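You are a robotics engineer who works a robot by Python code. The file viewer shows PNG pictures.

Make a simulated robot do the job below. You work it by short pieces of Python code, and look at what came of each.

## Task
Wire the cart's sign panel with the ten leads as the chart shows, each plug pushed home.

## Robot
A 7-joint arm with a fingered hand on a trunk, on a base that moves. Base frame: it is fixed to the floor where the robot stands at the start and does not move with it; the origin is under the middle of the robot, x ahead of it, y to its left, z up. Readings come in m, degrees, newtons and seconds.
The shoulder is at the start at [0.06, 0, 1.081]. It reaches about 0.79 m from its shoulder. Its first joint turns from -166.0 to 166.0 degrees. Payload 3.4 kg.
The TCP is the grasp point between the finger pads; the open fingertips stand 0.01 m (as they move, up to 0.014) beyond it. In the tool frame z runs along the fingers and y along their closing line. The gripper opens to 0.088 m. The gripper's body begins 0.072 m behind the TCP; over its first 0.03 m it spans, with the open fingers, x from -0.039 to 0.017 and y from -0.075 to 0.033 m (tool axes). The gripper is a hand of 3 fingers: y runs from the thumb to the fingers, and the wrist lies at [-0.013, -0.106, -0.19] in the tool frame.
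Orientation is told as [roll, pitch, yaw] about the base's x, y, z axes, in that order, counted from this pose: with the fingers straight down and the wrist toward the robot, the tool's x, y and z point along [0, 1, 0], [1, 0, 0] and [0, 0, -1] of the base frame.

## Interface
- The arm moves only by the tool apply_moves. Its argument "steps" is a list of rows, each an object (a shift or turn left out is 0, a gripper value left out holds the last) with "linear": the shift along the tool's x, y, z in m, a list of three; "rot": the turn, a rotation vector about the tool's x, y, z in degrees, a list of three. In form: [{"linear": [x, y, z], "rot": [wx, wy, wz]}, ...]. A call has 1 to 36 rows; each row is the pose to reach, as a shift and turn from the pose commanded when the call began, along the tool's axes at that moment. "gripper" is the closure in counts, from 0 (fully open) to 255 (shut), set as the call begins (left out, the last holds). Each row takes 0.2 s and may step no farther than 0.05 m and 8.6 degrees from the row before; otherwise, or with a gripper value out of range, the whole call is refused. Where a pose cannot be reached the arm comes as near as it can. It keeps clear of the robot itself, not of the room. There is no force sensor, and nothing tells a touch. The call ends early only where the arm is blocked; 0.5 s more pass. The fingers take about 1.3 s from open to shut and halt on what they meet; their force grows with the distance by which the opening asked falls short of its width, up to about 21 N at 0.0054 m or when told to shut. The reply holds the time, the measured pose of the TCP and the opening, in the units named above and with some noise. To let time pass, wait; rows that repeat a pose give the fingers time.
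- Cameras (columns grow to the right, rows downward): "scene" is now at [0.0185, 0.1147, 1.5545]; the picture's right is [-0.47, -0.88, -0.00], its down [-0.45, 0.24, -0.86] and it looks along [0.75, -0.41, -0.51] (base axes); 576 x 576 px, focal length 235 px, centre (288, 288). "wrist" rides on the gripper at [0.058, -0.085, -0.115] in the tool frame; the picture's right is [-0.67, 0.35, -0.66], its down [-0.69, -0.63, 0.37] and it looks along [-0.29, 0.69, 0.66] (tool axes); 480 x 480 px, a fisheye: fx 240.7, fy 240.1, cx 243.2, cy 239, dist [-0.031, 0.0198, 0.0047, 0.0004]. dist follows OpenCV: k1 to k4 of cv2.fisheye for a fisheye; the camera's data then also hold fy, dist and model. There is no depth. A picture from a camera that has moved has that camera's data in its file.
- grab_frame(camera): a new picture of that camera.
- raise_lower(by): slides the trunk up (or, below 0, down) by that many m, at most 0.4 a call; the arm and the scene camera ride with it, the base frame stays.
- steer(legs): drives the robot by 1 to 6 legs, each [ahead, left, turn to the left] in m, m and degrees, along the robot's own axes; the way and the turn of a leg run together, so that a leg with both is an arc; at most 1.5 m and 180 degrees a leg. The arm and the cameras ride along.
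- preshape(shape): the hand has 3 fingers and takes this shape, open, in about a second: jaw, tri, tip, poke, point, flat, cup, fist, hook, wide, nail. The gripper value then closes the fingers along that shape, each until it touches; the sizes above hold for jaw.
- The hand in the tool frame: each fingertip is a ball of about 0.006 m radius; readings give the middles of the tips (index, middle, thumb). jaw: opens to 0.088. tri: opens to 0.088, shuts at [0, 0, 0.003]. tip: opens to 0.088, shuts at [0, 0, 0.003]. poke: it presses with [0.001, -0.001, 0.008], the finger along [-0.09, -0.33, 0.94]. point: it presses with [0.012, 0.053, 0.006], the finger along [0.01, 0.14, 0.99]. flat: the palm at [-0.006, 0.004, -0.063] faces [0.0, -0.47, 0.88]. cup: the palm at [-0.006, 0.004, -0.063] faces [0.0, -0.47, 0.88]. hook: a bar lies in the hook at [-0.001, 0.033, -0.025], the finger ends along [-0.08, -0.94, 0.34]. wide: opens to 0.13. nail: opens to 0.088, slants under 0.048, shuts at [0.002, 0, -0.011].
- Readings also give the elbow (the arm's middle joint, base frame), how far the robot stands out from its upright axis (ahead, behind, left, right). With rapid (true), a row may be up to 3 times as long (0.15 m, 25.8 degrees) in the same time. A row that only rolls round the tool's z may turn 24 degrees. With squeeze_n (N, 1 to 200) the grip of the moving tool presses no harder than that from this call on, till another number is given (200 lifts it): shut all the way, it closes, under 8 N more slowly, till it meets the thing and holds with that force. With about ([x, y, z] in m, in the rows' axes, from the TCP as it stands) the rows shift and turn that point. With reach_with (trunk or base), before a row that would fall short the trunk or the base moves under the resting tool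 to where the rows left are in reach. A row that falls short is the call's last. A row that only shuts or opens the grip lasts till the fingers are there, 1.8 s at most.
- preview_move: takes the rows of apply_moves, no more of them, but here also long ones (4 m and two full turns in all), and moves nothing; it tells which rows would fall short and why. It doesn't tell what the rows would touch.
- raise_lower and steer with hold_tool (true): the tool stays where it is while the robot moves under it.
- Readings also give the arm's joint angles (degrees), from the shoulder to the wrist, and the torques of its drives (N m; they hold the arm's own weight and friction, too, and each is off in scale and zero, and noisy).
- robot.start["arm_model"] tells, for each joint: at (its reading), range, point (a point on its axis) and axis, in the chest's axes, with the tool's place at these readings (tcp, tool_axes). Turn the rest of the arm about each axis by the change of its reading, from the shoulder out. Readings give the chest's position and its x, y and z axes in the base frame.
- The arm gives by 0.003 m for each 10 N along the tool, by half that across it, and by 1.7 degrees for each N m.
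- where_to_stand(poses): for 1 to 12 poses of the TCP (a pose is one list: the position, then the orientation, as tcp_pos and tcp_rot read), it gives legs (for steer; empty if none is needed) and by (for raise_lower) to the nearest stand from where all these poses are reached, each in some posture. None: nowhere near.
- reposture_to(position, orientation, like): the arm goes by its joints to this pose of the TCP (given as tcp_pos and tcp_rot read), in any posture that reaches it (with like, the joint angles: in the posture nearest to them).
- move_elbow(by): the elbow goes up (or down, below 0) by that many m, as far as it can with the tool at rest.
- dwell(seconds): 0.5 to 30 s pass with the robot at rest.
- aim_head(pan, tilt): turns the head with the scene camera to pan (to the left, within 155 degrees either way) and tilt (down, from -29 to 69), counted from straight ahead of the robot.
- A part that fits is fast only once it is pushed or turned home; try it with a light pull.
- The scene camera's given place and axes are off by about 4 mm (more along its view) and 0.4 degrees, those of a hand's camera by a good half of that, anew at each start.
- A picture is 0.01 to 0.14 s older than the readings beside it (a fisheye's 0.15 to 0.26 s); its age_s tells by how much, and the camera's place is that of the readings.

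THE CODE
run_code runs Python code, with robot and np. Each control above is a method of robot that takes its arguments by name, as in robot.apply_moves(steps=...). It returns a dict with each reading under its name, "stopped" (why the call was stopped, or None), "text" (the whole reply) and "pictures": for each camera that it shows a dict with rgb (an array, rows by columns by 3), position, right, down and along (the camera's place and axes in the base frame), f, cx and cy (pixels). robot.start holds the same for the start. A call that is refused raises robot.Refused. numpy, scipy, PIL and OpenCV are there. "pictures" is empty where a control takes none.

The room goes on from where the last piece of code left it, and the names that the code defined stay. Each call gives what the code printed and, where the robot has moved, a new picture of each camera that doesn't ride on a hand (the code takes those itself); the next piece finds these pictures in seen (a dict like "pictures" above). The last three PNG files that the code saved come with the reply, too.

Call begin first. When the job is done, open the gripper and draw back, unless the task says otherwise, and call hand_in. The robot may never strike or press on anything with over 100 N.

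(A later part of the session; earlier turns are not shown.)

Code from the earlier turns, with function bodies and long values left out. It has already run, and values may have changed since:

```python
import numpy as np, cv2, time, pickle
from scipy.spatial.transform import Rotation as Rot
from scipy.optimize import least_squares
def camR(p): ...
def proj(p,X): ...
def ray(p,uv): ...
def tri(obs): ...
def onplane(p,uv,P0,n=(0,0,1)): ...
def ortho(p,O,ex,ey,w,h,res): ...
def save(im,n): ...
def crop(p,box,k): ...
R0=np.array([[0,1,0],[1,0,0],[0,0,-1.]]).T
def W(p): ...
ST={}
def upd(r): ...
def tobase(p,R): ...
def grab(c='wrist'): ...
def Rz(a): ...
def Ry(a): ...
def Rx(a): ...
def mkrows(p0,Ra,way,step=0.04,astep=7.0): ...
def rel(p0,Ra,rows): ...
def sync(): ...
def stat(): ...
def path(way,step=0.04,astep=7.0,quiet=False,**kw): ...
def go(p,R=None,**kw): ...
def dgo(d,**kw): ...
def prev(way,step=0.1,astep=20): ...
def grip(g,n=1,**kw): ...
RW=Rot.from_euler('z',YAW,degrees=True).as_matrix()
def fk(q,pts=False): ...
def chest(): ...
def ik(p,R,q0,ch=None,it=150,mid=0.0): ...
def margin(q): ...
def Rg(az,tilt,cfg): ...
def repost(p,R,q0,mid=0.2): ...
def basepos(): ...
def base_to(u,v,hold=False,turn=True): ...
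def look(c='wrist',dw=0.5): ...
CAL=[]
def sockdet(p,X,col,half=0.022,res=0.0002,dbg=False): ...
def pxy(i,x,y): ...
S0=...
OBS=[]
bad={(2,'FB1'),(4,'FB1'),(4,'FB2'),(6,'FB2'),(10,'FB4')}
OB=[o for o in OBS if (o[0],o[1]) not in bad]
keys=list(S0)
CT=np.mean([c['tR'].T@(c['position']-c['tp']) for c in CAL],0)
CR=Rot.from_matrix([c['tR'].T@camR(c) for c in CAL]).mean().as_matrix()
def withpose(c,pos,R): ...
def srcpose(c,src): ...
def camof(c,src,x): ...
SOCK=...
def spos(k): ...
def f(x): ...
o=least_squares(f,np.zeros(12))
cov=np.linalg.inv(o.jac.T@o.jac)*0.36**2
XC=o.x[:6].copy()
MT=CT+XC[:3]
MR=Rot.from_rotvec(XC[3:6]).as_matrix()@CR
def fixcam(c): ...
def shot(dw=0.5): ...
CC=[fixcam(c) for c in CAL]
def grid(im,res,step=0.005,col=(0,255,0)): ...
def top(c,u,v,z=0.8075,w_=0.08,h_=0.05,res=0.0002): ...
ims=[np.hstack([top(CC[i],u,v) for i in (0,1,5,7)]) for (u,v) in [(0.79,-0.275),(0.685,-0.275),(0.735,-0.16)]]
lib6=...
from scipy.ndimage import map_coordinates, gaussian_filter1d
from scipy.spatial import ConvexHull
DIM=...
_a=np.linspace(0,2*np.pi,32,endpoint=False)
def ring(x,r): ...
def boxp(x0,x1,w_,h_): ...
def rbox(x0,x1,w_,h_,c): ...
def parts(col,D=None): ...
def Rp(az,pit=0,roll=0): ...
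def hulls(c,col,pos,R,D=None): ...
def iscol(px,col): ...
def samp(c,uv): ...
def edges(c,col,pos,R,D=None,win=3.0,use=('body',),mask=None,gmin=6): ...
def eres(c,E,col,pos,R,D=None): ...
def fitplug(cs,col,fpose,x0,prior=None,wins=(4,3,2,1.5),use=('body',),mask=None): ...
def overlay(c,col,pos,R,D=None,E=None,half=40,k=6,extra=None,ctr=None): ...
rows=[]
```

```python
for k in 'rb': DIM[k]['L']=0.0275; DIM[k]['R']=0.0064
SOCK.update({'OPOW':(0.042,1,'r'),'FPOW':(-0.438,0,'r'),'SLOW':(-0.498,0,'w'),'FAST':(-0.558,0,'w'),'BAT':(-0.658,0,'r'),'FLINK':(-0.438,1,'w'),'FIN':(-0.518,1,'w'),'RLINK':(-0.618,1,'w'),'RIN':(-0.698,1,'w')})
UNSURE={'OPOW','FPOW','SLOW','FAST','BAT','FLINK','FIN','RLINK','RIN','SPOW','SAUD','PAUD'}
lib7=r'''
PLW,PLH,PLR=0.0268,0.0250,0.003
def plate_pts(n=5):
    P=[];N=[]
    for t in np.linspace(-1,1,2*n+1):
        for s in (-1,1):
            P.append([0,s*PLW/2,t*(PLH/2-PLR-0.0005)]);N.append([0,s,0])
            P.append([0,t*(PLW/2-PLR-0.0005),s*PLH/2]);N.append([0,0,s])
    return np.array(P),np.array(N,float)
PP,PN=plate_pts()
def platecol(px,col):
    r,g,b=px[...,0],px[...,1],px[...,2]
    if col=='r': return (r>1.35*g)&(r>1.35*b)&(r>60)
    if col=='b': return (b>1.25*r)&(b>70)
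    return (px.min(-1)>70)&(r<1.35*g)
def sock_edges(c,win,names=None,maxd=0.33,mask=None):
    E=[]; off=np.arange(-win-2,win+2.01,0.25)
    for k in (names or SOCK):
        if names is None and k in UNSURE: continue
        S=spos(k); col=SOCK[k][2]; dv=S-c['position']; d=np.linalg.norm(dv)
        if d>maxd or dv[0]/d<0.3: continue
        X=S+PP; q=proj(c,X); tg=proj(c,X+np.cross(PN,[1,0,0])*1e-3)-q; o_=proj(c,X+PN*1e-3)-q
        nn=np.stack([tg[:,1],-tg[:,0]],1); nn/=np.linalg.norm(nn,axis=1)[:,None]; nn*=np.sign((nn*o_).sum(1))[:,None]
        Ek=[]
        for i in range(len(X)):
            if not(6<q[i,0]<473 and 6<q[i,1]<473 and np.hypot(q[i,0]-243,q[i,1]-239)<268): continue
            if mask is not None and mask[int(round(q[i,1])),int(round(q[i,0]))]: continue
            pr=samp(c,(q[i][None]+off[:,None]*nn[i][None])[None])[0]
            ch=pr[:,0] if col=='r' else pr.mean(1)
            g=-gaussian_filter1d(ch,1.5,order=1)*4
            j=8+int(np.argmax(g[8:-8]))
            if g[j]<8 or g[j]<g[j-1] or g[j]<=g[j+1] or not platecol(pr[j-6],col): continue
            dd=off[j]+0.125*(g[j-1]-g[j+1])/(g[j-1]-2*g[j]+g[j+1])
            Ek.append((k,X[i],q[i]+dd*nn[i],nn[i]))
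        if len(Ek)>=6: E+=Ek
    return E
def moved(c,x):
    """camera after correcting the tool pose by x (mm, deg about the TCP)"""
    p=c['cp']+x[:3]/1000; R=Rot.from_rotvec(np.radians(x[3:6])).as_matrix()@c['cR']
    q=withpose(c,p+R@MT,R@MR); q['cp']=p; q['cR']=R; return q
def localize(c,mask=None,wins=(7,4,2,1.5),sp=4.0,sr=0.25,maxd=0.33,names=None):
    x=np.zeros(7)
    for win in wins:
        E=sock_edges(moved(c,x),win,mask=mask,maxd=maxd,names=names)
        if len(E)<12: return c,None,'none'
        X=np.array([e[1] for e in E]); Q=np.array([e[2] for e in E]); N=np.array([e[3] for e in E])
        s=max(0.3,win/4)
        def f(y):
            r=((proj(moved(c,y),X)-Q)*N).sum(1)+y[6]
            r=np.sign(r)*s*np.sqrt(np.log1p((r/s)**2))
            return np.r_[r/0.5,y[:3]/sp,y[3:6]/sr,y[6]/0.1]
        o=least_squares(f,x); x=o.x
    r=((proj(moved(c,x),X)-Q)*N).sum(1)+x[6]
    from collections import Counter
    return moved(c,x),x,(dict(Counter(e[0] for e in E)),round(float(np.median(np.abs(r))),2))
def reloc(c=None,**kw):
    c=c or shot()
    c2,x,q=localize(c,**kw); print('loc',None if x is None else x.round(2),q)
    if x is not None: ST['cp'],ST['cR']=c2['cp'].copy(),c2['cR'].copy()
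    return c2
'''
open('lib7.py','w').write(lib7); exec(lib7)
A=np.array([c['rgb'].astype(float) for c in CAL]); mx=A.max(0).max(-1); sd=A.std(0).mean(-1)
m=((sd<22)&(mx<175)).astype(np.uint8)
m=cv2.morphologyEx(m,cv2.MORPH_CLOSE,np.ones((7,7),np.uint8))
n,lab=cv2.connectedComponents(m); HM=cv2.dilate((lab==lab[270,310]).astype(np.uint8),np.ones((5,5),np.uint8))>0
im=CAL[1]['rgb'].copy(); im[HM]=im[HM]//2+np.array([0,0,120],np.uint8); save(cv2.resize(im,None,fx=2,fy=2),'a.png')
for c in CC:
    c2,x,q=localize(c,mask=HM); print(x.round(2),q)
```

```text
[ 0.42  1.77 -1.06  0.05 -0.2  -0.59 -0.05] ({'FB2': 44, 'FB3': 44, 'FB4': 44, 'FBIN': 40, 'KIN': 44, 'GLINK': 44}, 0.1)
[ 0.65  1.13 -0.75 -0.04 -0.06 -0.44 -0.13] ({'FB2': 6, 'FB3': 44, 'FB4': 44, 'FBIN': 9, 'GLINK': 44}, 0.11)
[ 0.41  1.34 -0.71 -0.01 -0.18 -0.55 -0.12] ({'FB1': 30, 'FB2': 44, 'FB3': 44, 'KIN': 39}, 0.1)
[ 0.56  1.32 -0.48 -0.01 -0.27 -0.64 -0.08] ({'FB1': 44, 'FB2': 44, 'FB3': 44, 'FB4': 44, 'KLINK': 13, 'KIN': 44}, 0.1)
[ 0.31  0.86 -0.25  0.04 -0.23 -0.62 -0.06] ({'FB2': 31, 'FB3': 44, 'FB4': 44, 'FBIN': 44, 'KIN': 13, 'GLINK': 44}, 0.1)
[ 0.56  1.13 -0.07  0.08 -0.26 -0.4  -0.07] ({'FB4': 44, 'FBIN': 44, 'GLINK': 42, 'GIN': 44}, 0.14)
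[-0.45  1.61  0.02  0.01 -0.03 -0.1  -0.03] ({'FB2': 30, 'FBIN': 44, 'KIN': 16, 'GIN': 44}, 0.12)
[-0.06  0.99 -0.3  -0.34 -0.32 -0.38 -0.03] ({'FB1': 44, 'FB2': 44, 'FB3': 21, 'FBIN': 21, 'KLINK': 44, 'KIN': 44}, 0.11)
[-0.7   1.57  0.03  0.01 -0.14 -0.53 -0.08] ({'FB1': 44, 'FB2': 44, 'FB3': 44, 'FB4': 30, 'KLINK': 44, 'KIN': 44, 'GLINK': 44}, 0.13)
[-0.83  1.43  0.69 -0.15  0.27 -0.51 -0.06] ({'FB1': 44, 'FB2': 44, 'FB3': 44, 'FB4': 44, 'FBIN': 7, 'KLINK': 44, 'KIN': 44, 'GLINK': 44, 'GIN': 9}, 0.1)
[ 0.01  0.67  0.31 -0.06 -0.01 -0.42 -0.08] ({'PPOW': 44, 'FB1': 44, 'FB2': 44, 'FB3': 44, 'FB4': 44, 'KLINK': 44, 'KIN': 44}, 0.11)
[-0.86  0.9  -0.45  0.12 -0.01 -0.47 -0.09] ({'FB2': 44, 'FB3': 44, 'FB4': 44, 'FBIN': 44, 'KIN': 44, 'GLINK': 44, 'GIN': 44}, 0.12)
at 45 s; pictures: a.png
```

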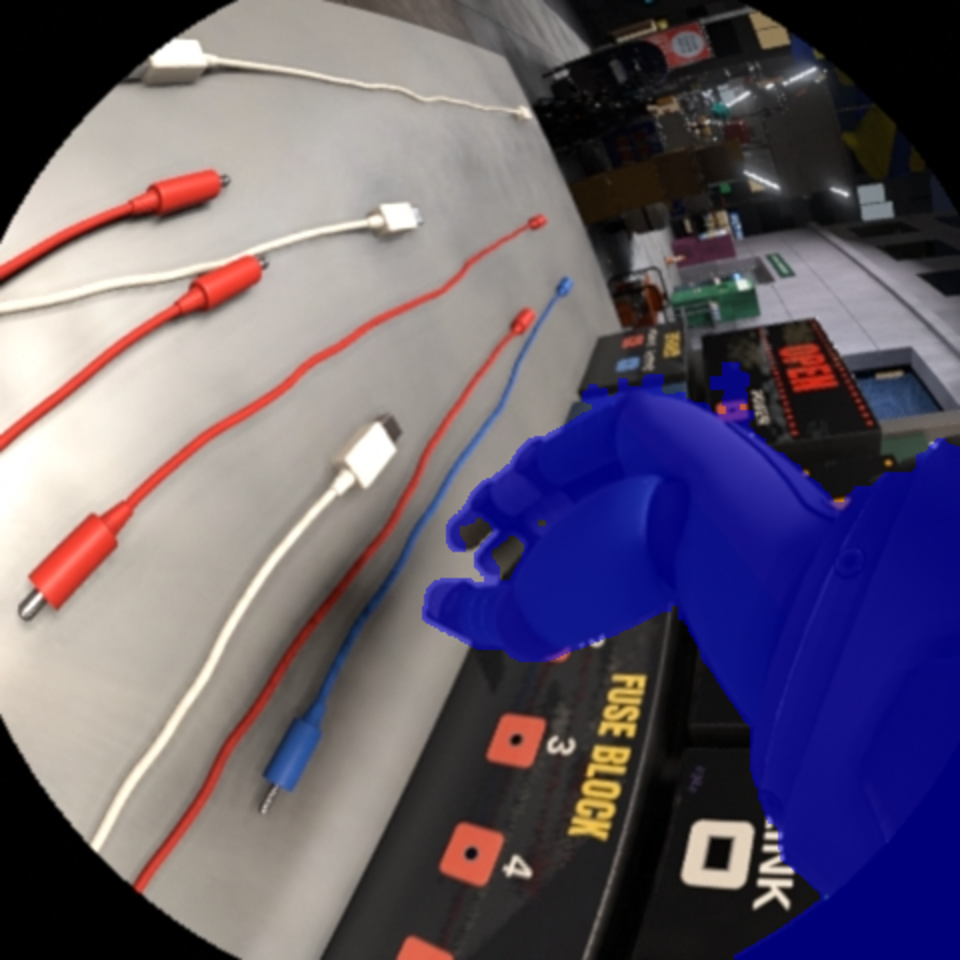

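```python
c=CC[1]; ims=[]
for tilt,cfg in [(20,'B'),(10,'B'),(0,'B'),(0,'A'),(28,'A')]:
    Rt=Rg(0,tilt,cfg); pos=c['cp']+c['cR']@Rt.T@np.array([0.0065,0,-0.0045]); R=c['cR']@Rt.T
    ims.append(overlay(c,'r',pos,R,half=50,k=4))
save(np.hstack(ims[:4]),'a.png')
```

```text
at 45 s; pictures: a.png
```

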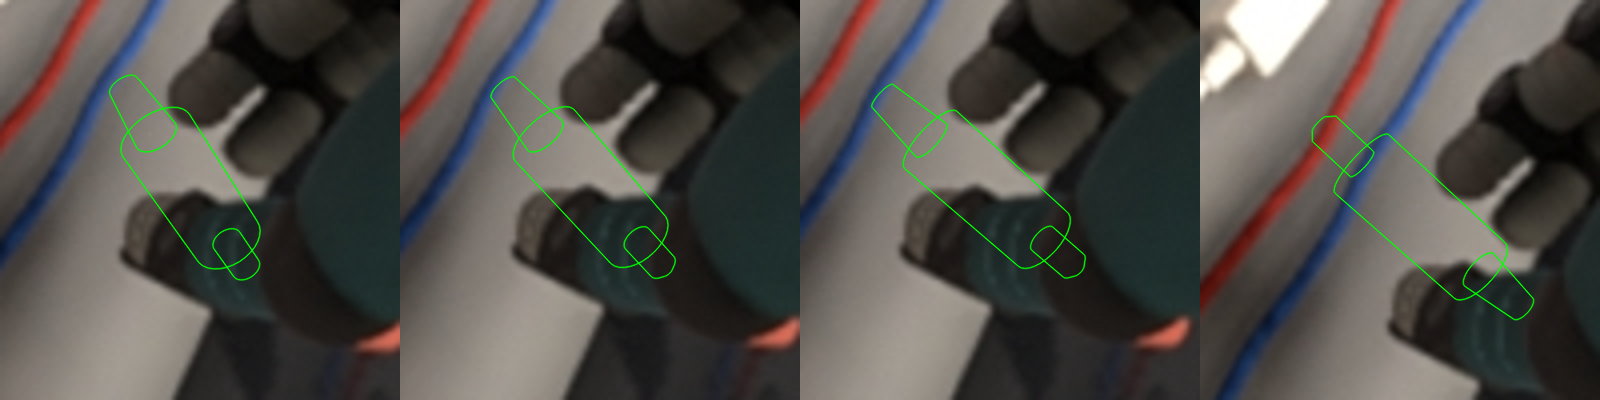

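```python
go((0.70,-0.2,0.93),Ry(-20)@R0)
base_to(0.2,-0.02)
go((0.74,-0.06,0.92),Ry(-20)@R0)
c1=reloc(mask=HM,wins=(12,7,4,2,1.5))
go((0.74,0.06,0.92),Ry(-20)@R0)
c2=shot(); 
c2b,x,q=localize(c2,mask=HM); print(x,q)
for k in ['SPOW','SAUD','PAUD','OPOW']:
    for c in (c1,c2b):
        o=sockdet(c,spos(k),SOCK[k][2],half=0.03); print(k,None if o is None else (o[1],o[2]))
save(np.vstack([ortho(c,(0.865,0.06,0.91),(0,-1,0),(0,0,-1),0.5,0.24,0.0005) for c in (c1,c2b)]),'a.png')
save(crop(c2,(0,0,480,480),2),'w.png')
```

```text
t 46.7 p [ 0.6993 -0.2     0.9288] err mm [-0.6947 -0.0453 -1.2   ] aerr [-0.2 -0.2 -0.2] w 0.0147 q [79.7, 68.3, 84.3, 137.9, -142.1, 50.6, 89.1]
base [ 0.2003 -0.0221  0.1   ]
t 49.5 p [ 0.7402 -0.0611  0.9199] err mm [ 0.2463 -1.0604 -0.1   ] aerr [ 0.  0. -0.] w 0.0147 q [77.9, 69.5, 79.8, 127.1, -141.5, 42.2, 83.7]
loc [ 0.37 -0.47  0.13 -0.09  0.08 -0.21 -0.04] ({'PPOW': 44, 'FB1': 26, 'KLINK': 27}, 0.12)
t 51.4 p [0.7397 0.06   0.9184] err mm [-0.2981  0.013  -1.6   ] aerr [ 0.  -0.2  0.3] w 0.0147 q [56.2, 71.9, 80.4, 126.2, -142.2, 60.8, 93.6]
[ 1.6312  5.5646 -1.2735  0.0369  0.0043  0.0473 -0.0062] ({'PPOW': 17}, 0.09)
SPOW None
SPOW (array([0.865 , 0.2258, 0.8519]), (0.028, 0.026000000000000002))
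SAUD (array([0.865 , 0.163 , 0.8512]), (0.027200000000000002, 0.0252))
SAUD (array([0.865 , 0.166 , 0.8518]), (0.0268, 0.024800000000000003))
PAUD (array([0.865 , 0.0621, 0.8514]), (0.0268, 0.024800000000000003))
PAUD (array([0.865 , 0.0662, 0.8516]), (0.0268, 0.025))
OPOW (array([0.865 , 0.0418, 0.9517]), (0.028, 0.0256))
OPOW (array([0.865 , 0.0499, 0.9514]), (0.022000000000000002, 0.0264))
at 52 s; pictures: scene, a.png, w.png
```

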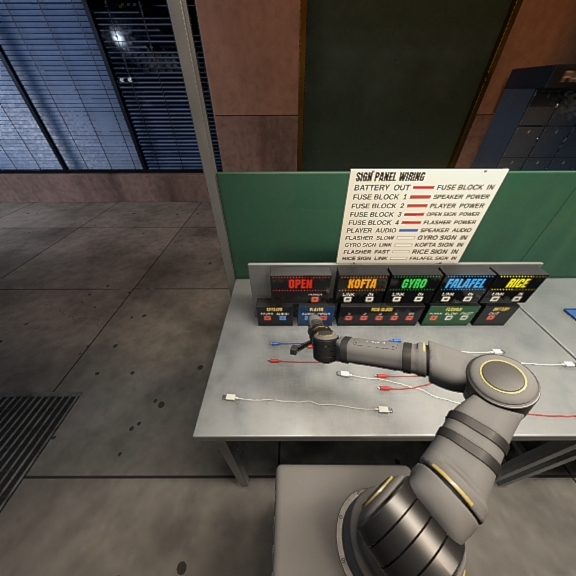

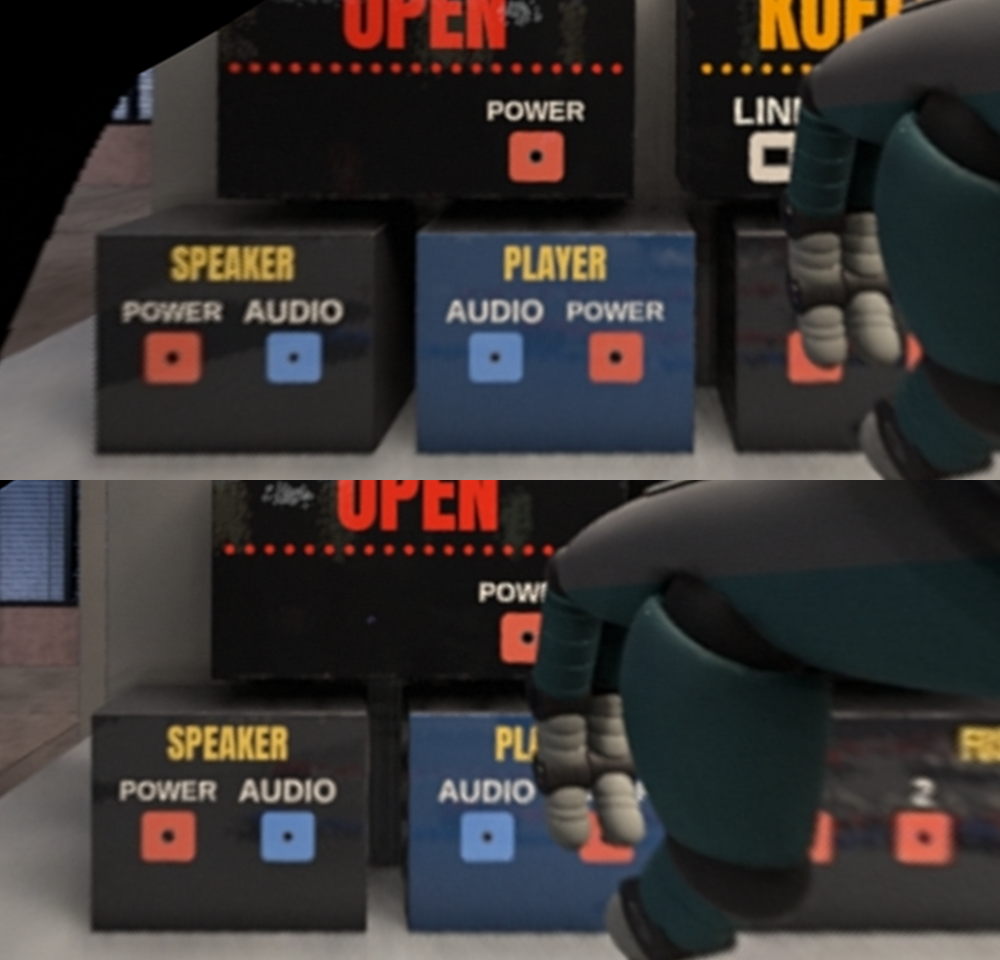

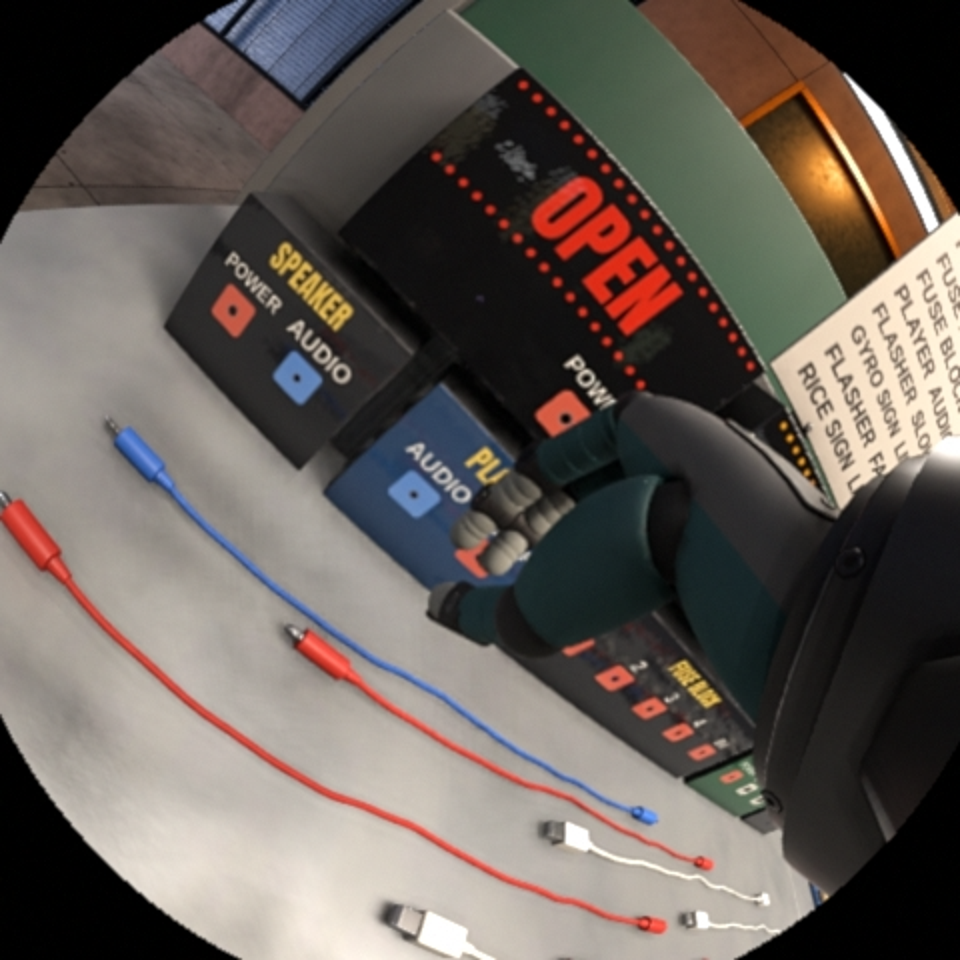

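```python
UNSURE-={'SPOW','SAUD','PAUD','OPOW'}
lib8=r'''
ZT=0.802; ZP=ZT+0.0066
def findplugs(c,col,u,v,size=0.3,res=0.0005,z=None):
    z=z or ZP
    im=ortho(c,(u,v,z),(0,-1,0),(-1,0,0),size,size,res).astype(float); n=im.shape[0]
    m=iscol(im,col).astype(np.uint8) if col!='w' else ((im.min(-1)>215)).astype(np.uint8)
    k=int(0.009/res)|1
    mo=cv2.morphologyEx(m,cv2.MORPH_OPEN,cv2.getStructuringElement(cv2.MORPH_ELLIPSE,(k,k)))
    N,lab,st,cen=cv2.connectedComponentsWithStats(mo); out=[]
    for i in range(1,N):
        ys,xs=np.nonzero(lab==i); A=len(xs)*res*res*1e6
        if not 150<A<1100: continue
        P=np.stack([u-(ys-n/2+.5)*res,v-(xs-n/2+.5)*res],1); mu=P.mean(0); w_,V=np.linalg.eigh(np.cov(P.T)); d=V[:,1]
        def sc(s):
            t=0
            for L in (0.019,0.021,0.023,0.025):
                for lat in (-0.002,0,0.002):
                    q=mu+s*L*d+lat*np.array([-d[1],d[0]]); y=int((u-q[0])/res+n/2); x=int((v-q[1])/res+n/2)
                    if 0<=x<n and 0<=y<n: t+=int(m[y,x])
            return t
        if sc(1)>sc(-1): d=-d
        if mu[0]<0.84: out.append((round(mu[0],4),round(mu[1],4),round(np.degrees(np.arctan2(d[1],d[0])),1),round(A)))
    return sorted(out,key=lambda o:np.hypot(o[0]-u,o[1]-v))
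def ontable(cs,col,u,v,az,zfree=0.3,mask=None,wins=(6,4,2.5,1.5),z0=None,pfree=0.01):
    if isinstance(cs,dict): cs=[cs]
    z0=z0 or ZP
    fp=lambda x,i:(np.array([u,v,z0])+x[:3]/1000,Rp(az+x[3],x[4]),None)
    x,Es,q=fitplug(cs,col,fp,np.zeros(5),prior=lambda y:np.array([0.01*y[0],0.01*y[1],0.3*y[2]/zfree,0.01*y[3],0.3*y[4]/pfree]),wins=wins,mask=mask)
    pos,R,_=fp(x,0); ST['ov']=np.hstack([overlay(c,col,pos,R,E=E,k=5) for c,E in zip(cs,Es)])
    print('plug',pos,'az %.1f pit %.1f'%(az+x[3],x[4]),q); return pos,az+x[3]
def cnt(wmm): return int(round(255-wmm/0.347))
'''
open('lib8.py','w').write(lib8); exec(lib8)
c2=reloc(c2,mask=HM)
f=findplugs(c2,'r',0.75,0.08,size=0.4); print(f, findplugs(c2,'b',0.75,0.08,size=0.4))
pos,az=ontable(c2,'r',*f[0][:3])
Rt=Rg(az,0,'A')
r=grip(cnt(21)); print(r['gripper_width'],r['fingertips'])
go(pos+np.array([0,0,0.035]),Rt)
c3=shot(); c3l,x,q=localize(c3,mask=HM); print(x,q)
pos2,az2=ontable(c3,'r',pos[0],pos[1],az)
save(ST['ov'],'a.png'); save(crop(c3,(0,0,480,480),2),'w.png')
```

```text
loc [ 0.89  1.63 -0.76 -0.07  0.05  0.01 -0.12] ({'SPOW': 44, 'SAUD': 44, 'PAUD': 44, 'PPOW': 11, 'OPOW': 23}, 0.1)
[(np.float64(0.7613), np.float64(0.0512), np.float64(91.1), 511), (np.float64(0.7007), np.float64(0.1886), np.float64(87.3), 454)] [(np.float64(0.7749), np.float64(0.1872), np.float64(89.9), 538)]
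plug [0.7607 0.0545 0.8085] az 90.0 pit 0.0 (54, 0.1)
0.0206 [[0.0048, 0.0162, 0.003], [-0.0093, 0.016, 0.0033], [-0.0004, -0.0169, 0.0022]]
t 53.8 p [0.7598 0.0536 0.8451] err mm [-0.9529 -0.8853  1.5743] aerr [ 0.6 -0.2  0.3] w 0.0212 q [46.5, 76.4, 73.9, 106.1, -118.5, 54.1, 73.9]
[-0.4171  1.0904  0.768   0.1943 -0.0745 -0.1977 -0.104 ] ({'SPOW': 44, 'SAUD': 44, 'PAUD': 43, 'KLINK': 10, 'OPOW': 44}, 0.13)
plug [0.7607 0.0534 0.8083] az 90.7 pit -0.0 (57, 0.12)
at 54 s; pictures: scene, a.png, w.png
```

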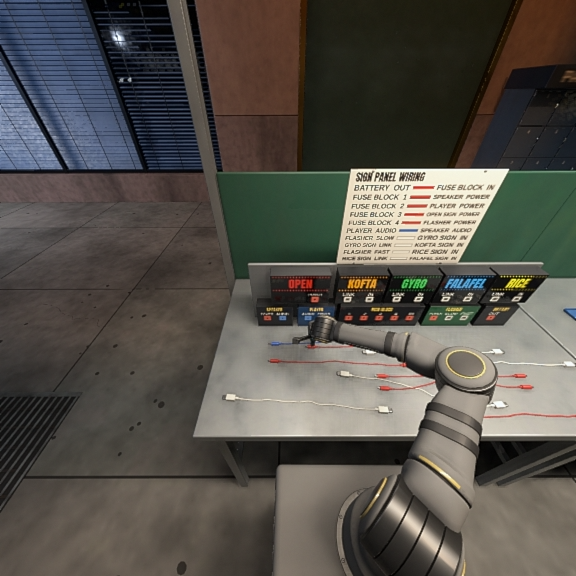

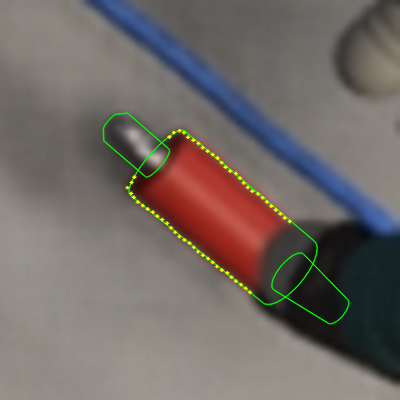

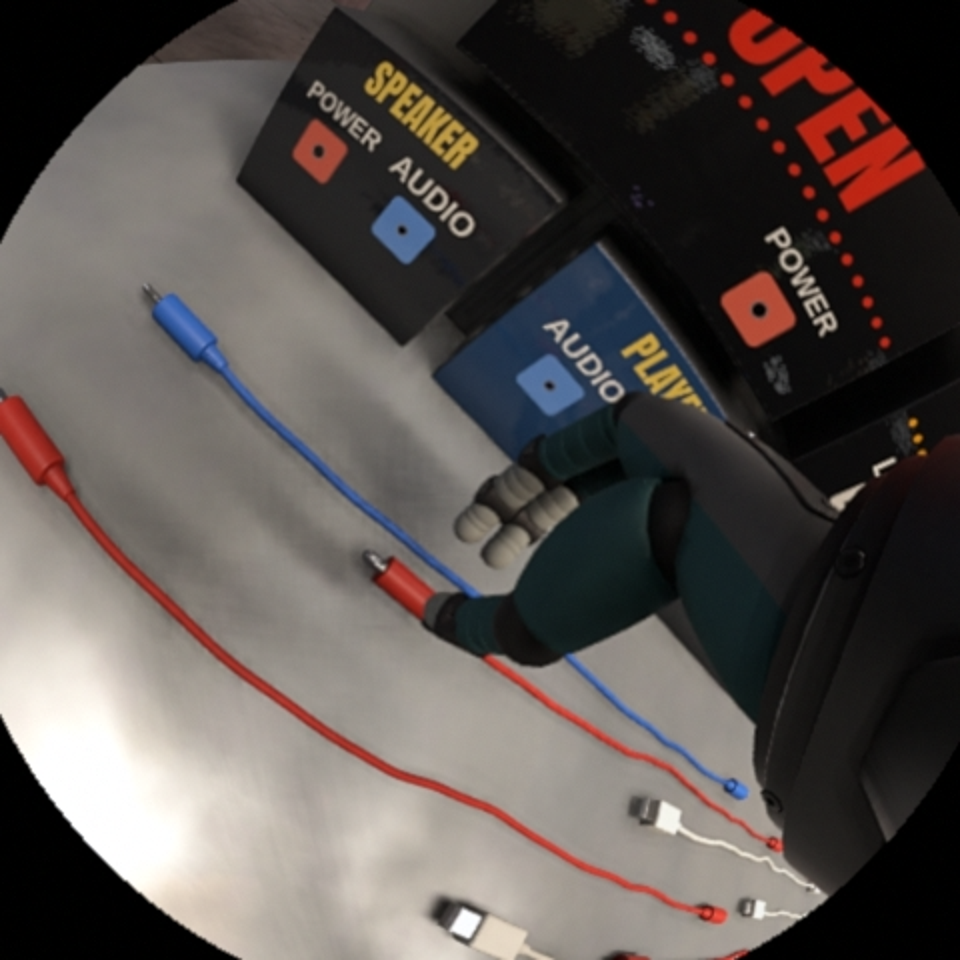

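```python
go([pos2[0]-0.001,pos2[1]+0.001,ZT+0.0115],Rg(az2,0,'A'),step=0.012)
a=shot()
r=grip(255,squeeze_n=21); print(r['gripper_width'],r['fingertips'])
b=shot()
dgo([0,0,0.025],step=0.01); print(ST['r']['fingertips'])
d=shot()
save(np.hstack([crop(c,(180,230,280,330),5) for c in (a,b,d)]),'a.png'); save(crop(d,(0,0,480,480),2),'w.png')
```

```text
t 55.4 p [0.7583 0.0534 0.8146] err mm [-1.3829 -0.9828  1.1   ] aerr [ 0.5 -0.2  0.4] w 0.0212 q [45.4, 78.9, 70.1, 105.2, -123.0, 51.7, 76.0]
0.0064 [[0.0044, 0.006, 0.0028], [-0.0093, 0.0069, 0.0033], [-0.0008, -0.0091, 0.0009]]
t 59.0 p [0.7581 0.0532 0.8386] err mm [-1.6312 -1.1785  0.1   ] aerr [ 0.2 -0.3  0.4] w 0.0 q [46.3, 75.9, 72.6, 106.1, -118.7, 52.6, 74.0]
[[0.0052, 0.0032, 0.0041], [-0.0091, 0.0035, 0.0032], [0.0, -0.0057, 0.0032]]
at 59 s; pictures: scene, a.png, w.png
```

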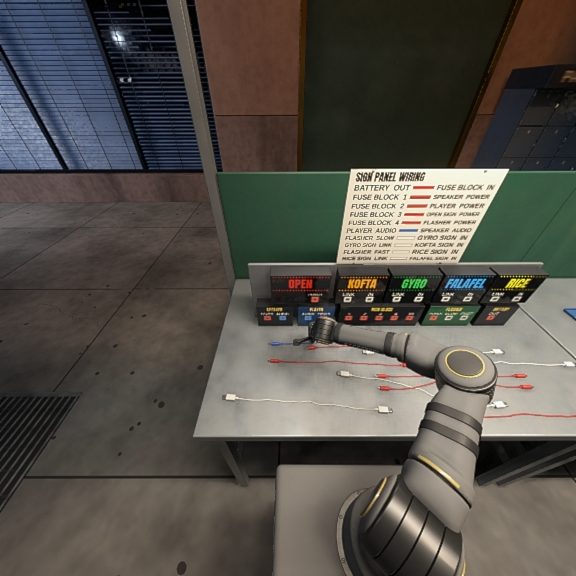

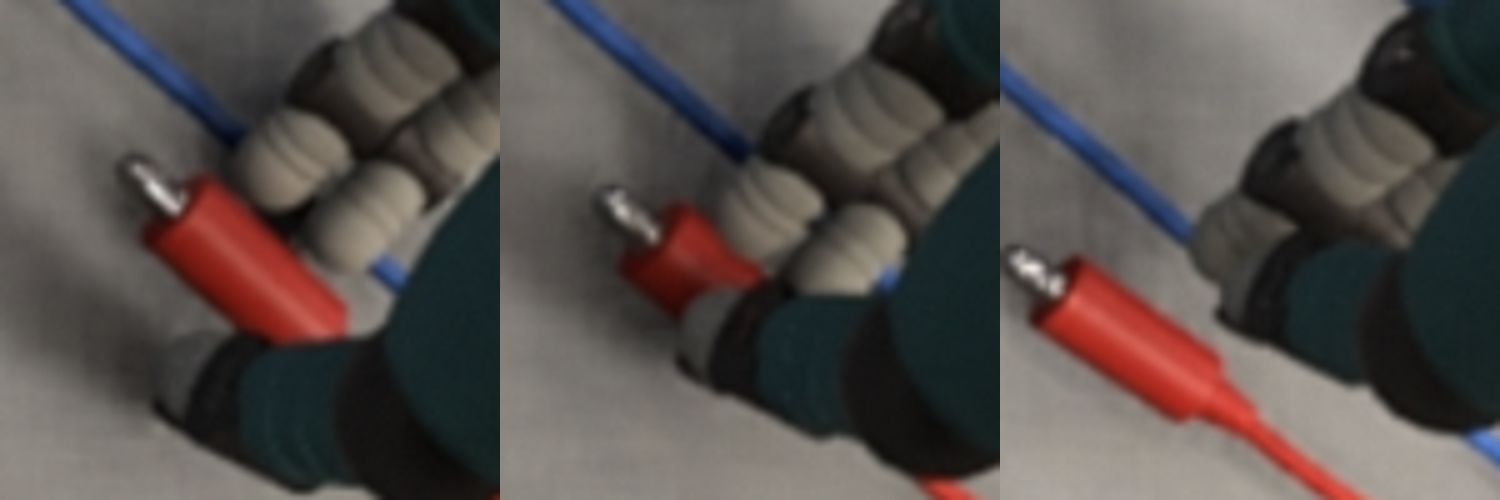

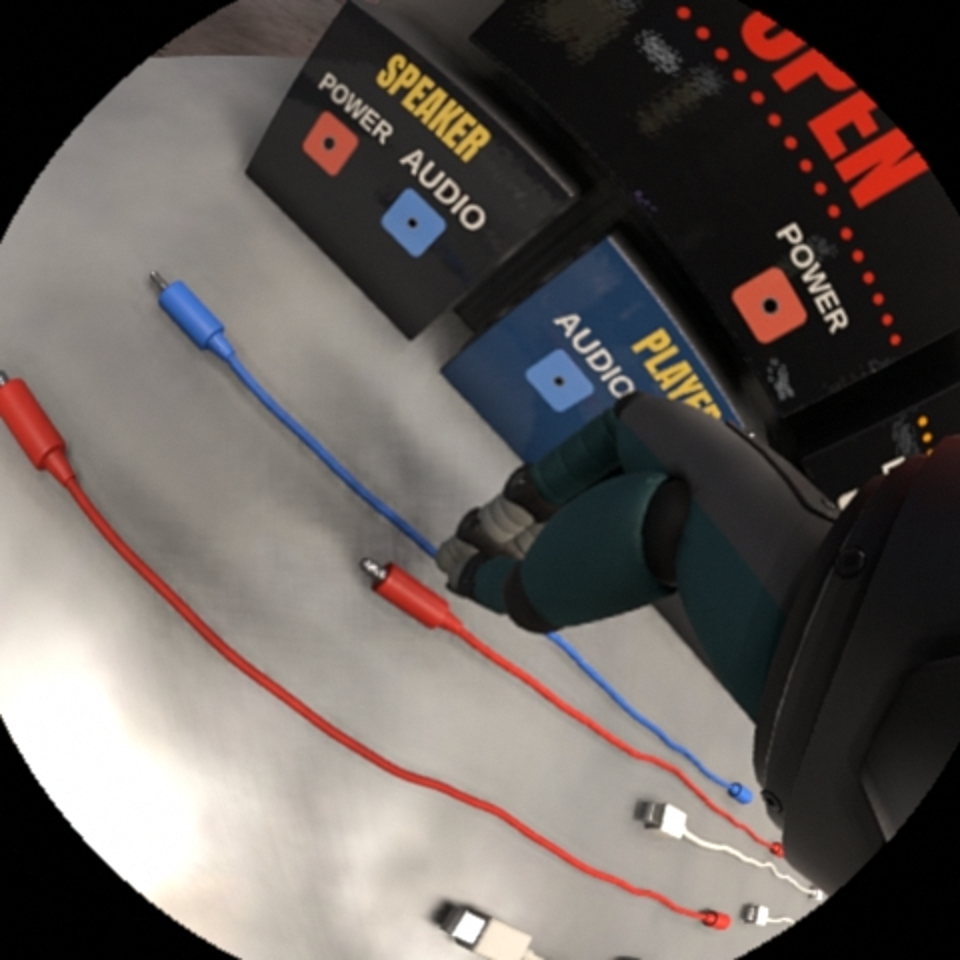

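```python
def tips_overlay(c,box=(180,230,280,330),k=5,rad=0.006):
    im=crop(c,box,k).copy()
    for t in c['r']['fingertips']:
        X=c['cp']+c['cR']@np.array(t); q=proj(c,X); rr=rad/np.linalg.norm(X-c['position'])*240.5
        cv2.circle(im,tuple(np.round(((q-box[:2])+.5)*k-.5).astype(int).tolist()),int(rr*k),(0,255,0),1,cv2.LINE_AA)
    return im
for c in (a,b,d):
    cl,x,q=localize(c,mask=HM); print(x.round(2),q)
ontable(a,'r',pos2[0],pos2[1],az2)
ontable(b,'r',pos2[0]-0.002,pos2[1],az2)
save(np.hstack([tips_overlay(c) for c in (a,b,d)]),'a.png')
# feel for the bench top on a free spot
r=grip(cnt(21)); dgo([0,0,0.005],quiet=True)
go([0.725,0.10,0.84],R0,quiet=True); go([0.735,0.11,ZT+0.014],step=0.012,quiet=True)
for k in range(9):
    c=shot(); cl,x,q=localize(c,mask=HM); print(round(ST['cp'][2]-ZT,4),round(ST['p'][2]-ZT,4),x.round(2)[:6],c['r']['fingertips'],c['r']['joint torques'][1:6])
    if k<8: dgo([0,0,-0.001],quiet=True)
dgo([0,0,0.025],step=0.012)
```

```text
[-0.47  0.52  0.37  0.17  0.03  0.04 -0.15] ({'SPOW': 44, 'SAUD': 44, 'PAUD': 43, 'OPOW': 44}, 0.09)
[-0.53  0.44  2.09  0.15  0.01  0.04 -0.14] ({'SPOW': 44, 'SAUD': 44, 'PAUD': 43, 'OPOW': 44}, 0.09)
[ 0.19  0.23  0.83  0.13 -0.01  0.04 -0.13] ({'SPOW': 44, 'SAUD': 44, 'PAUD': 39, 'OPOW': 44}, 0.1)
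plug [0.7612 0.0537 0.8084] az 89.4 pit 0.0 (63, 0.15)
plug [0.7595 0.0522 0.8028] az 92.6 pit 0.0 (40, 0.13)
0.014 0.0154 [-0.57  0.11  0.55  0.06  0.07  0.06] [[0.0045, 0.016, 0.0031], [-0.0092, 0.0172, 0.0034], [-0.0007, -0.017, 0.0028]] [-10.02, 5.75, -0.37, -0.39, -0.09]
0.013 0.0143 [-0.64 -0.56  1.23  0.06  0.07  0.09] [[0.0045, 0.016, 0.0031], [-0.0092, 0.0172, 0.0034], [-0.0007, -0.017, 0.0028]] [-9.8, 5.86, -0.43, -0.39, -0.06]
0.012 0.0139 [-0.63 -0.23  1.81  0.09  0.08  0.12] [[0.0045, 0.016, 0.0031], [-0.0092, 0.0172, 0.0034], [-0.0007, -0.017, 0.0028]] [-9.69, 5.9, -0.52, -0.39, -0.09]
0.011 0.0128 [-0.69  0.16  1.38  0.07  0.08  0.1 ] [[0.0045, 0.016, 0.0031], [-0.0092, 0.0172, 0.0034], [-0.0007, -0.017, 0.0028]] [-10.02, 5.77, -0.57, -0.37, -0.09]
0.01 0.0104 [ 0.39 -0.5   0.85  0.08  0.03  0.13] [[0.0045, 0.016, 0.0031], [-0.0092, 0.0172, 0.0034], [-0.0007, -0.017, 0.0028]] [-10.03, 5.73, -0.51, -0.42, -0.05]
0.009 0.0101 [-0.19 -0.5   0.82  0.06 -0.02  0.11] [[0.0045, 0.016, 0.0031], [-0.0092, 0.0172, 0.0034], [-0.0007, -0.017, 0.0028]] [-9.55, 5.78, -0.44, -0.41, -0.04]
0.008 0.0092 [-0.28  0.1   1.18  0.07 -0.02  0.1 ] [[0.0045, 0.016, 0.0031], [-0.0092, 0.0172, 0.0034], [-0.0007, -0.017, 0.0028]] [-9.74, 5.72, -0.3, -0.44, -0.17]
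0.007 0.0095 [-0.34 -0.54  1.2   0.11 -0.02  0.09] [[0.0045, 0.016, 0.0031], [-0.0092, 0.0172, 0.0034], [0.0002, -0.0157, 0.0031]] [-8.35, 4.3, -0.32, -0.06, 0.07]
0.006 0.0091 [-0.12 -0.53  1.78  0.09 -0.05  0.07] [[0.0045, 0.016, 0.0031], [-0.0092, 0.0172, 0.0034], [0.0, -0.0185, 0.0021]] [-8.69, 4.59, -0.15, 0.0, 0.09]
t 74.5 p [0.734  0.1083 0.8334] err mm [-1.0046 -1.6631  0.4   ] aerr [ 0.2 -0.2  0.3] w 0.0226 q [39.2, 77.5, 72.6, 109.1, -123.1, 59.5, 84.0]
at 74 s; pictures: scene, a.png
```

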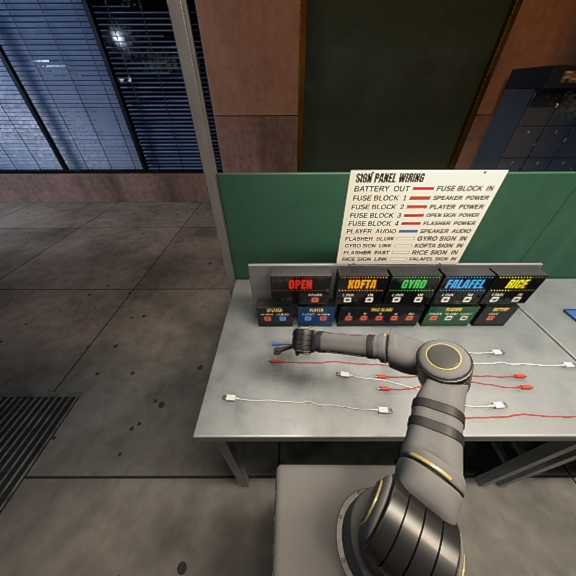

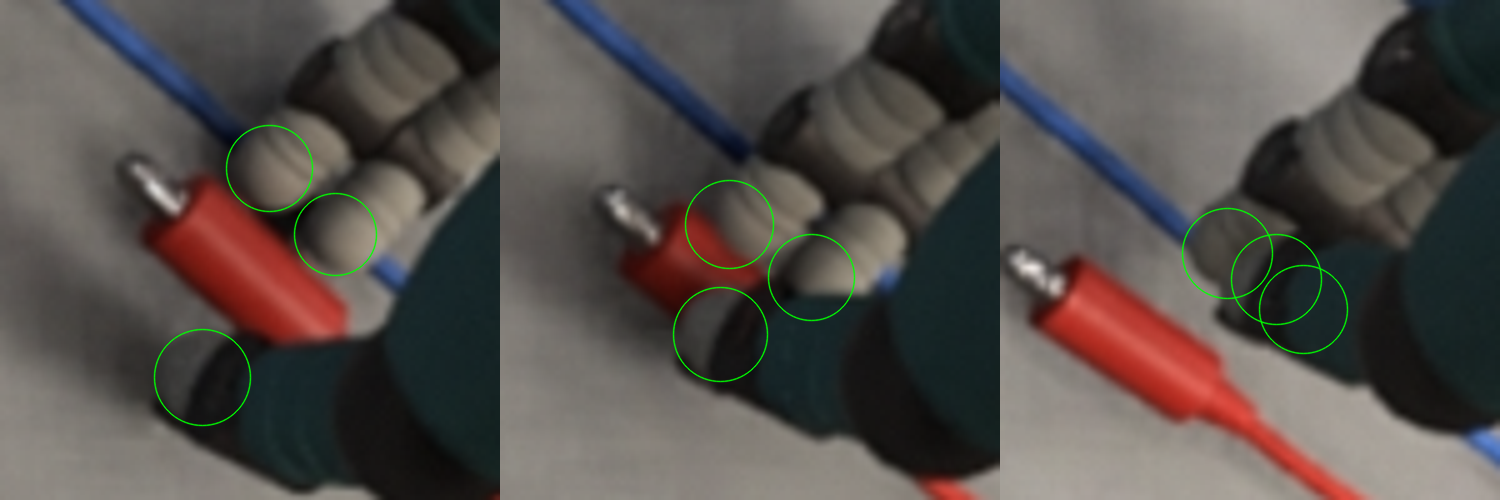

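```python
go([0.755,0.035,0.845],R0,quiet=True)
c=reloc(mask=HM); f=findplugs(c,'r',0.76,0.05,size=0.1); print(f)
pos,az=ontable(c,'r',*f[0][:3])
Rt=Rg(az,0,'A'); d_=Rp(az)[:,0]
go(pos+0.001*d_+[0,0,0.015],Rt,quiet=True)
go([*(pos+0.001*d_)[:2],ZT+0.008],step=0.008)
a=shot(); print(localize(a,mask=HM)[1:],a['r']['fingertips'])
r=grip(255,squeeze_n=6); print(r['gripper_width'],r['fingertips'])
b=shot(); print(localize(b,mask=HM)[1:],b['r']['fingertips'])
dgo([0,0,0.016],step=0.008); print(ST['r']['fingertips'])
d=shot()
save(np.hstack([crop(c,(180,230,280,330),5) for c in (a,b,d)]),'a.png')
```

```text
loc [-1.11  0.12 -0.15  0.05 -0.02 -0.12 -0.1 ] ({'SPOW': 44, 'SAUD': 44, 'PAUD': 44, 'KLINK': 36, 'OPOW': 44}, 0.11)
[(np.float64(0.7566), np.float64(0.0515), np.float64(97.2), 434)]
plug [0.757  0.0537 0.8067] az 96.6 pit 0.0 (72, 0.09)
t 77.6 p [0.7562 0.052  0.8105] err mm [-0.6916 -2.6405  0.5   ] aerr [ 0.2 -0.1  0.3] w 0.0221 q [46.8, 79.1, 69.7, 105.2, -121.6, 47.4, 69.2]
(array([ 0.4396,  0.2249, -0.1763, -0.0344,  0.0577,  0.0334, -0.1368]), ({'SPOW': 44, 'SAUD': 44, 'PAUD': 32, 'OPOW': 44}, 0.1)) [[0.0045, 0.016, 0.0031], [-0.0092, 0.0172, 0.0034], [-0.0001, -0.0171, 0.0021]]
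0.0067 [[0.0051, 0.0103, 0.0025], [-0.0104, 0.0088, 0.0036], [-0.0004, -0.0127, 0.0024]]
(array([ 0.2247,  0.1819, -0.1516, -0.0383,  0.0752,  0.0428, -0.1288]), ({'SPOW': 44, 'SAUD': 44, 'PAUD': 32, 'OPOW': 44}, 0.1)) [[0.0051, 0.0103, 0.0025], [-0.0092, 0.0097, 0.0038], [-0.0002, -0.0113, 0.003]]
t 80.7 p [0.757  0.0535 0.8262] err mm [ 0.159  -1.1652  0.2   ] aerr [ 0.2 -0.1  0.3] w 0.0088 q [47.5, 77.0, 71.2, 106.1, -118.9, 48.0, 68.1]
[[0.0051, 0.0103, 0.0025], [-0.0092, 0.0097, 0.0038], [-0.0002, -0.0113, 0.003]]
at 81 s; pictures: scene, a.png
```

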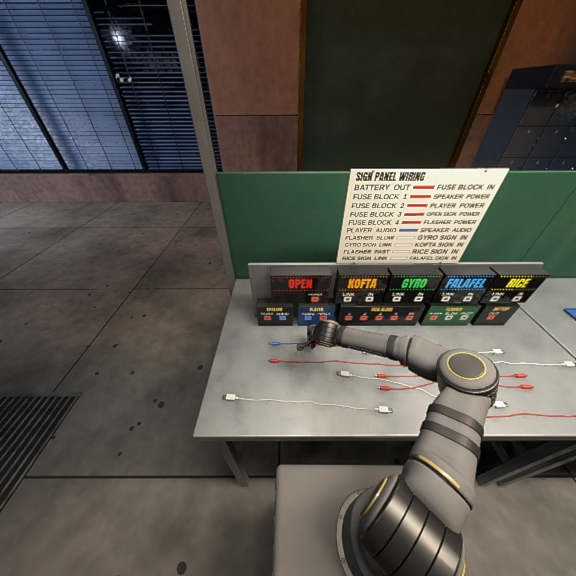

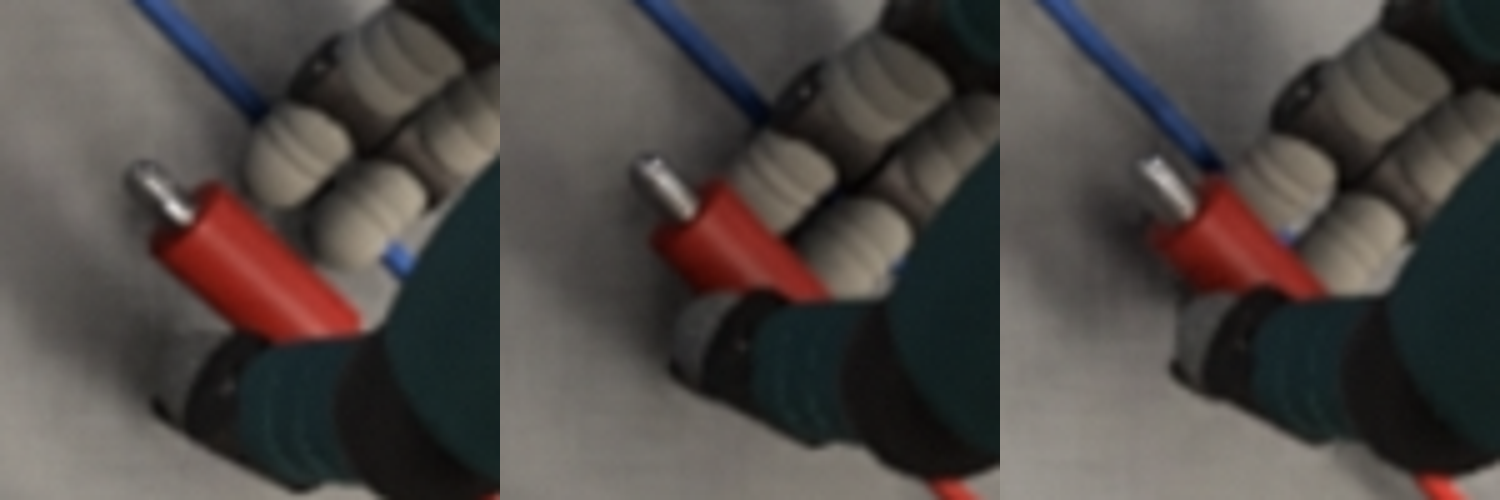

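```python
lib9=r'''
def inhand(cs,col,H,sig=(1.5,0.5,1.5,1.5,6,0.01),mask=None,wins=(4,2.5,1.5),use=('body',),show=True):
    """H=(pos,R) of the plug in the tool frame; sig: along, side, up (mm), yaw, pitch, roll (deg)"""
    if isinstance(cs,dict): cs=[cs]
    def hp(x): return H[0]+H[1]@(x[:3]/1000),H[1]@Rp(x[3],x[4],x[5])
    def fp(x,i):
        p,R=hp(x); c=cs[i]; return c['cp']+c['cR']@p,c['cR']@R,None
    x,Es,q=fitplug(cs,col,fp,np.zeros(6),prior=lambda y:0.5*y/np.array(sig),wins=wins,mask=mask,use=use)
    ST['ov']=np.hstack([overlay(c,col,*fp(x,i),E=Es[i],k=5,ctr=np.array([232,284])) for i,c in enumerate(cs)])
    if show: print('inhand',x.round(2),q)
    return hp(x)
def relH(c,pos,R): return c['cR'].T@(pos-c['cp']),c['cR'].T@R
'''
open('lib9.py','w').write(lib9); exec(lib9)
H0=relH(a,np.array([pos[0],pos[1],ZP]),Rp(az)); print(H0[0])
ovs=[]
for c in (a,b,d):
    inhand(c,'r',H0); ovs.append(ST['ov'])
dgo([0,0,-0.008],quiet=True)
for f_ in (10,15,21):
    r=grip(255,squeeze_n=f_,n=2); c=shot(1.0); print(f_,c['r']['gripper_width'],c['r']['fingertips']); inhand(c,'r',H0); ovs.append(ST['ov'])
save(np.vstack([np.hstack(ovs[:3]),np.hstack(ovs[3:])]),'a.png')
```

```text
[-0.001   0.      0.0014]
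inhand [-0.43  0.17 -1.44  2.83  3.72 -0.  ] (66, 0.13)
inhand [-0.54  0.14 -1.6  -0.13  5.2   0.  ] (47, 0.19)
inhand [-0.2  -1.64 -3.7  -0.31  5.91 -0.  ] (49, 0.19)
10 0.0076 [[0.0051, 0.0103, 0.0025], [-0.0094, 0.0096, 0.003], [0.001, -0.011, 0.0032]]
inhand [-0.41 -0.08 -2.09 -0.13  7.25 -0.  ] (44, 0.2)
15 0.0077 [[0.0051, 0.0103, 0.0025], [-0.0094, 0.0094, 0.0037], [-0.0005, -0.0117, 0.0025]]
inhand [-0.69 -0.13 -2.41 -0.32  7.19 -0.  ] (44, 0.22)
21 0.0055 [[0.0088, 0.0082, 0.0038], [-0.0105, 0.0088, 0.0029], [-0.0021, -0.0101, 0.0016]]
inhand [ -1.62  -0.02  -2.72  -0.05 -10.85   0.  ] (37, 0.16)
at 87 s; pictures: scene, a.png
```

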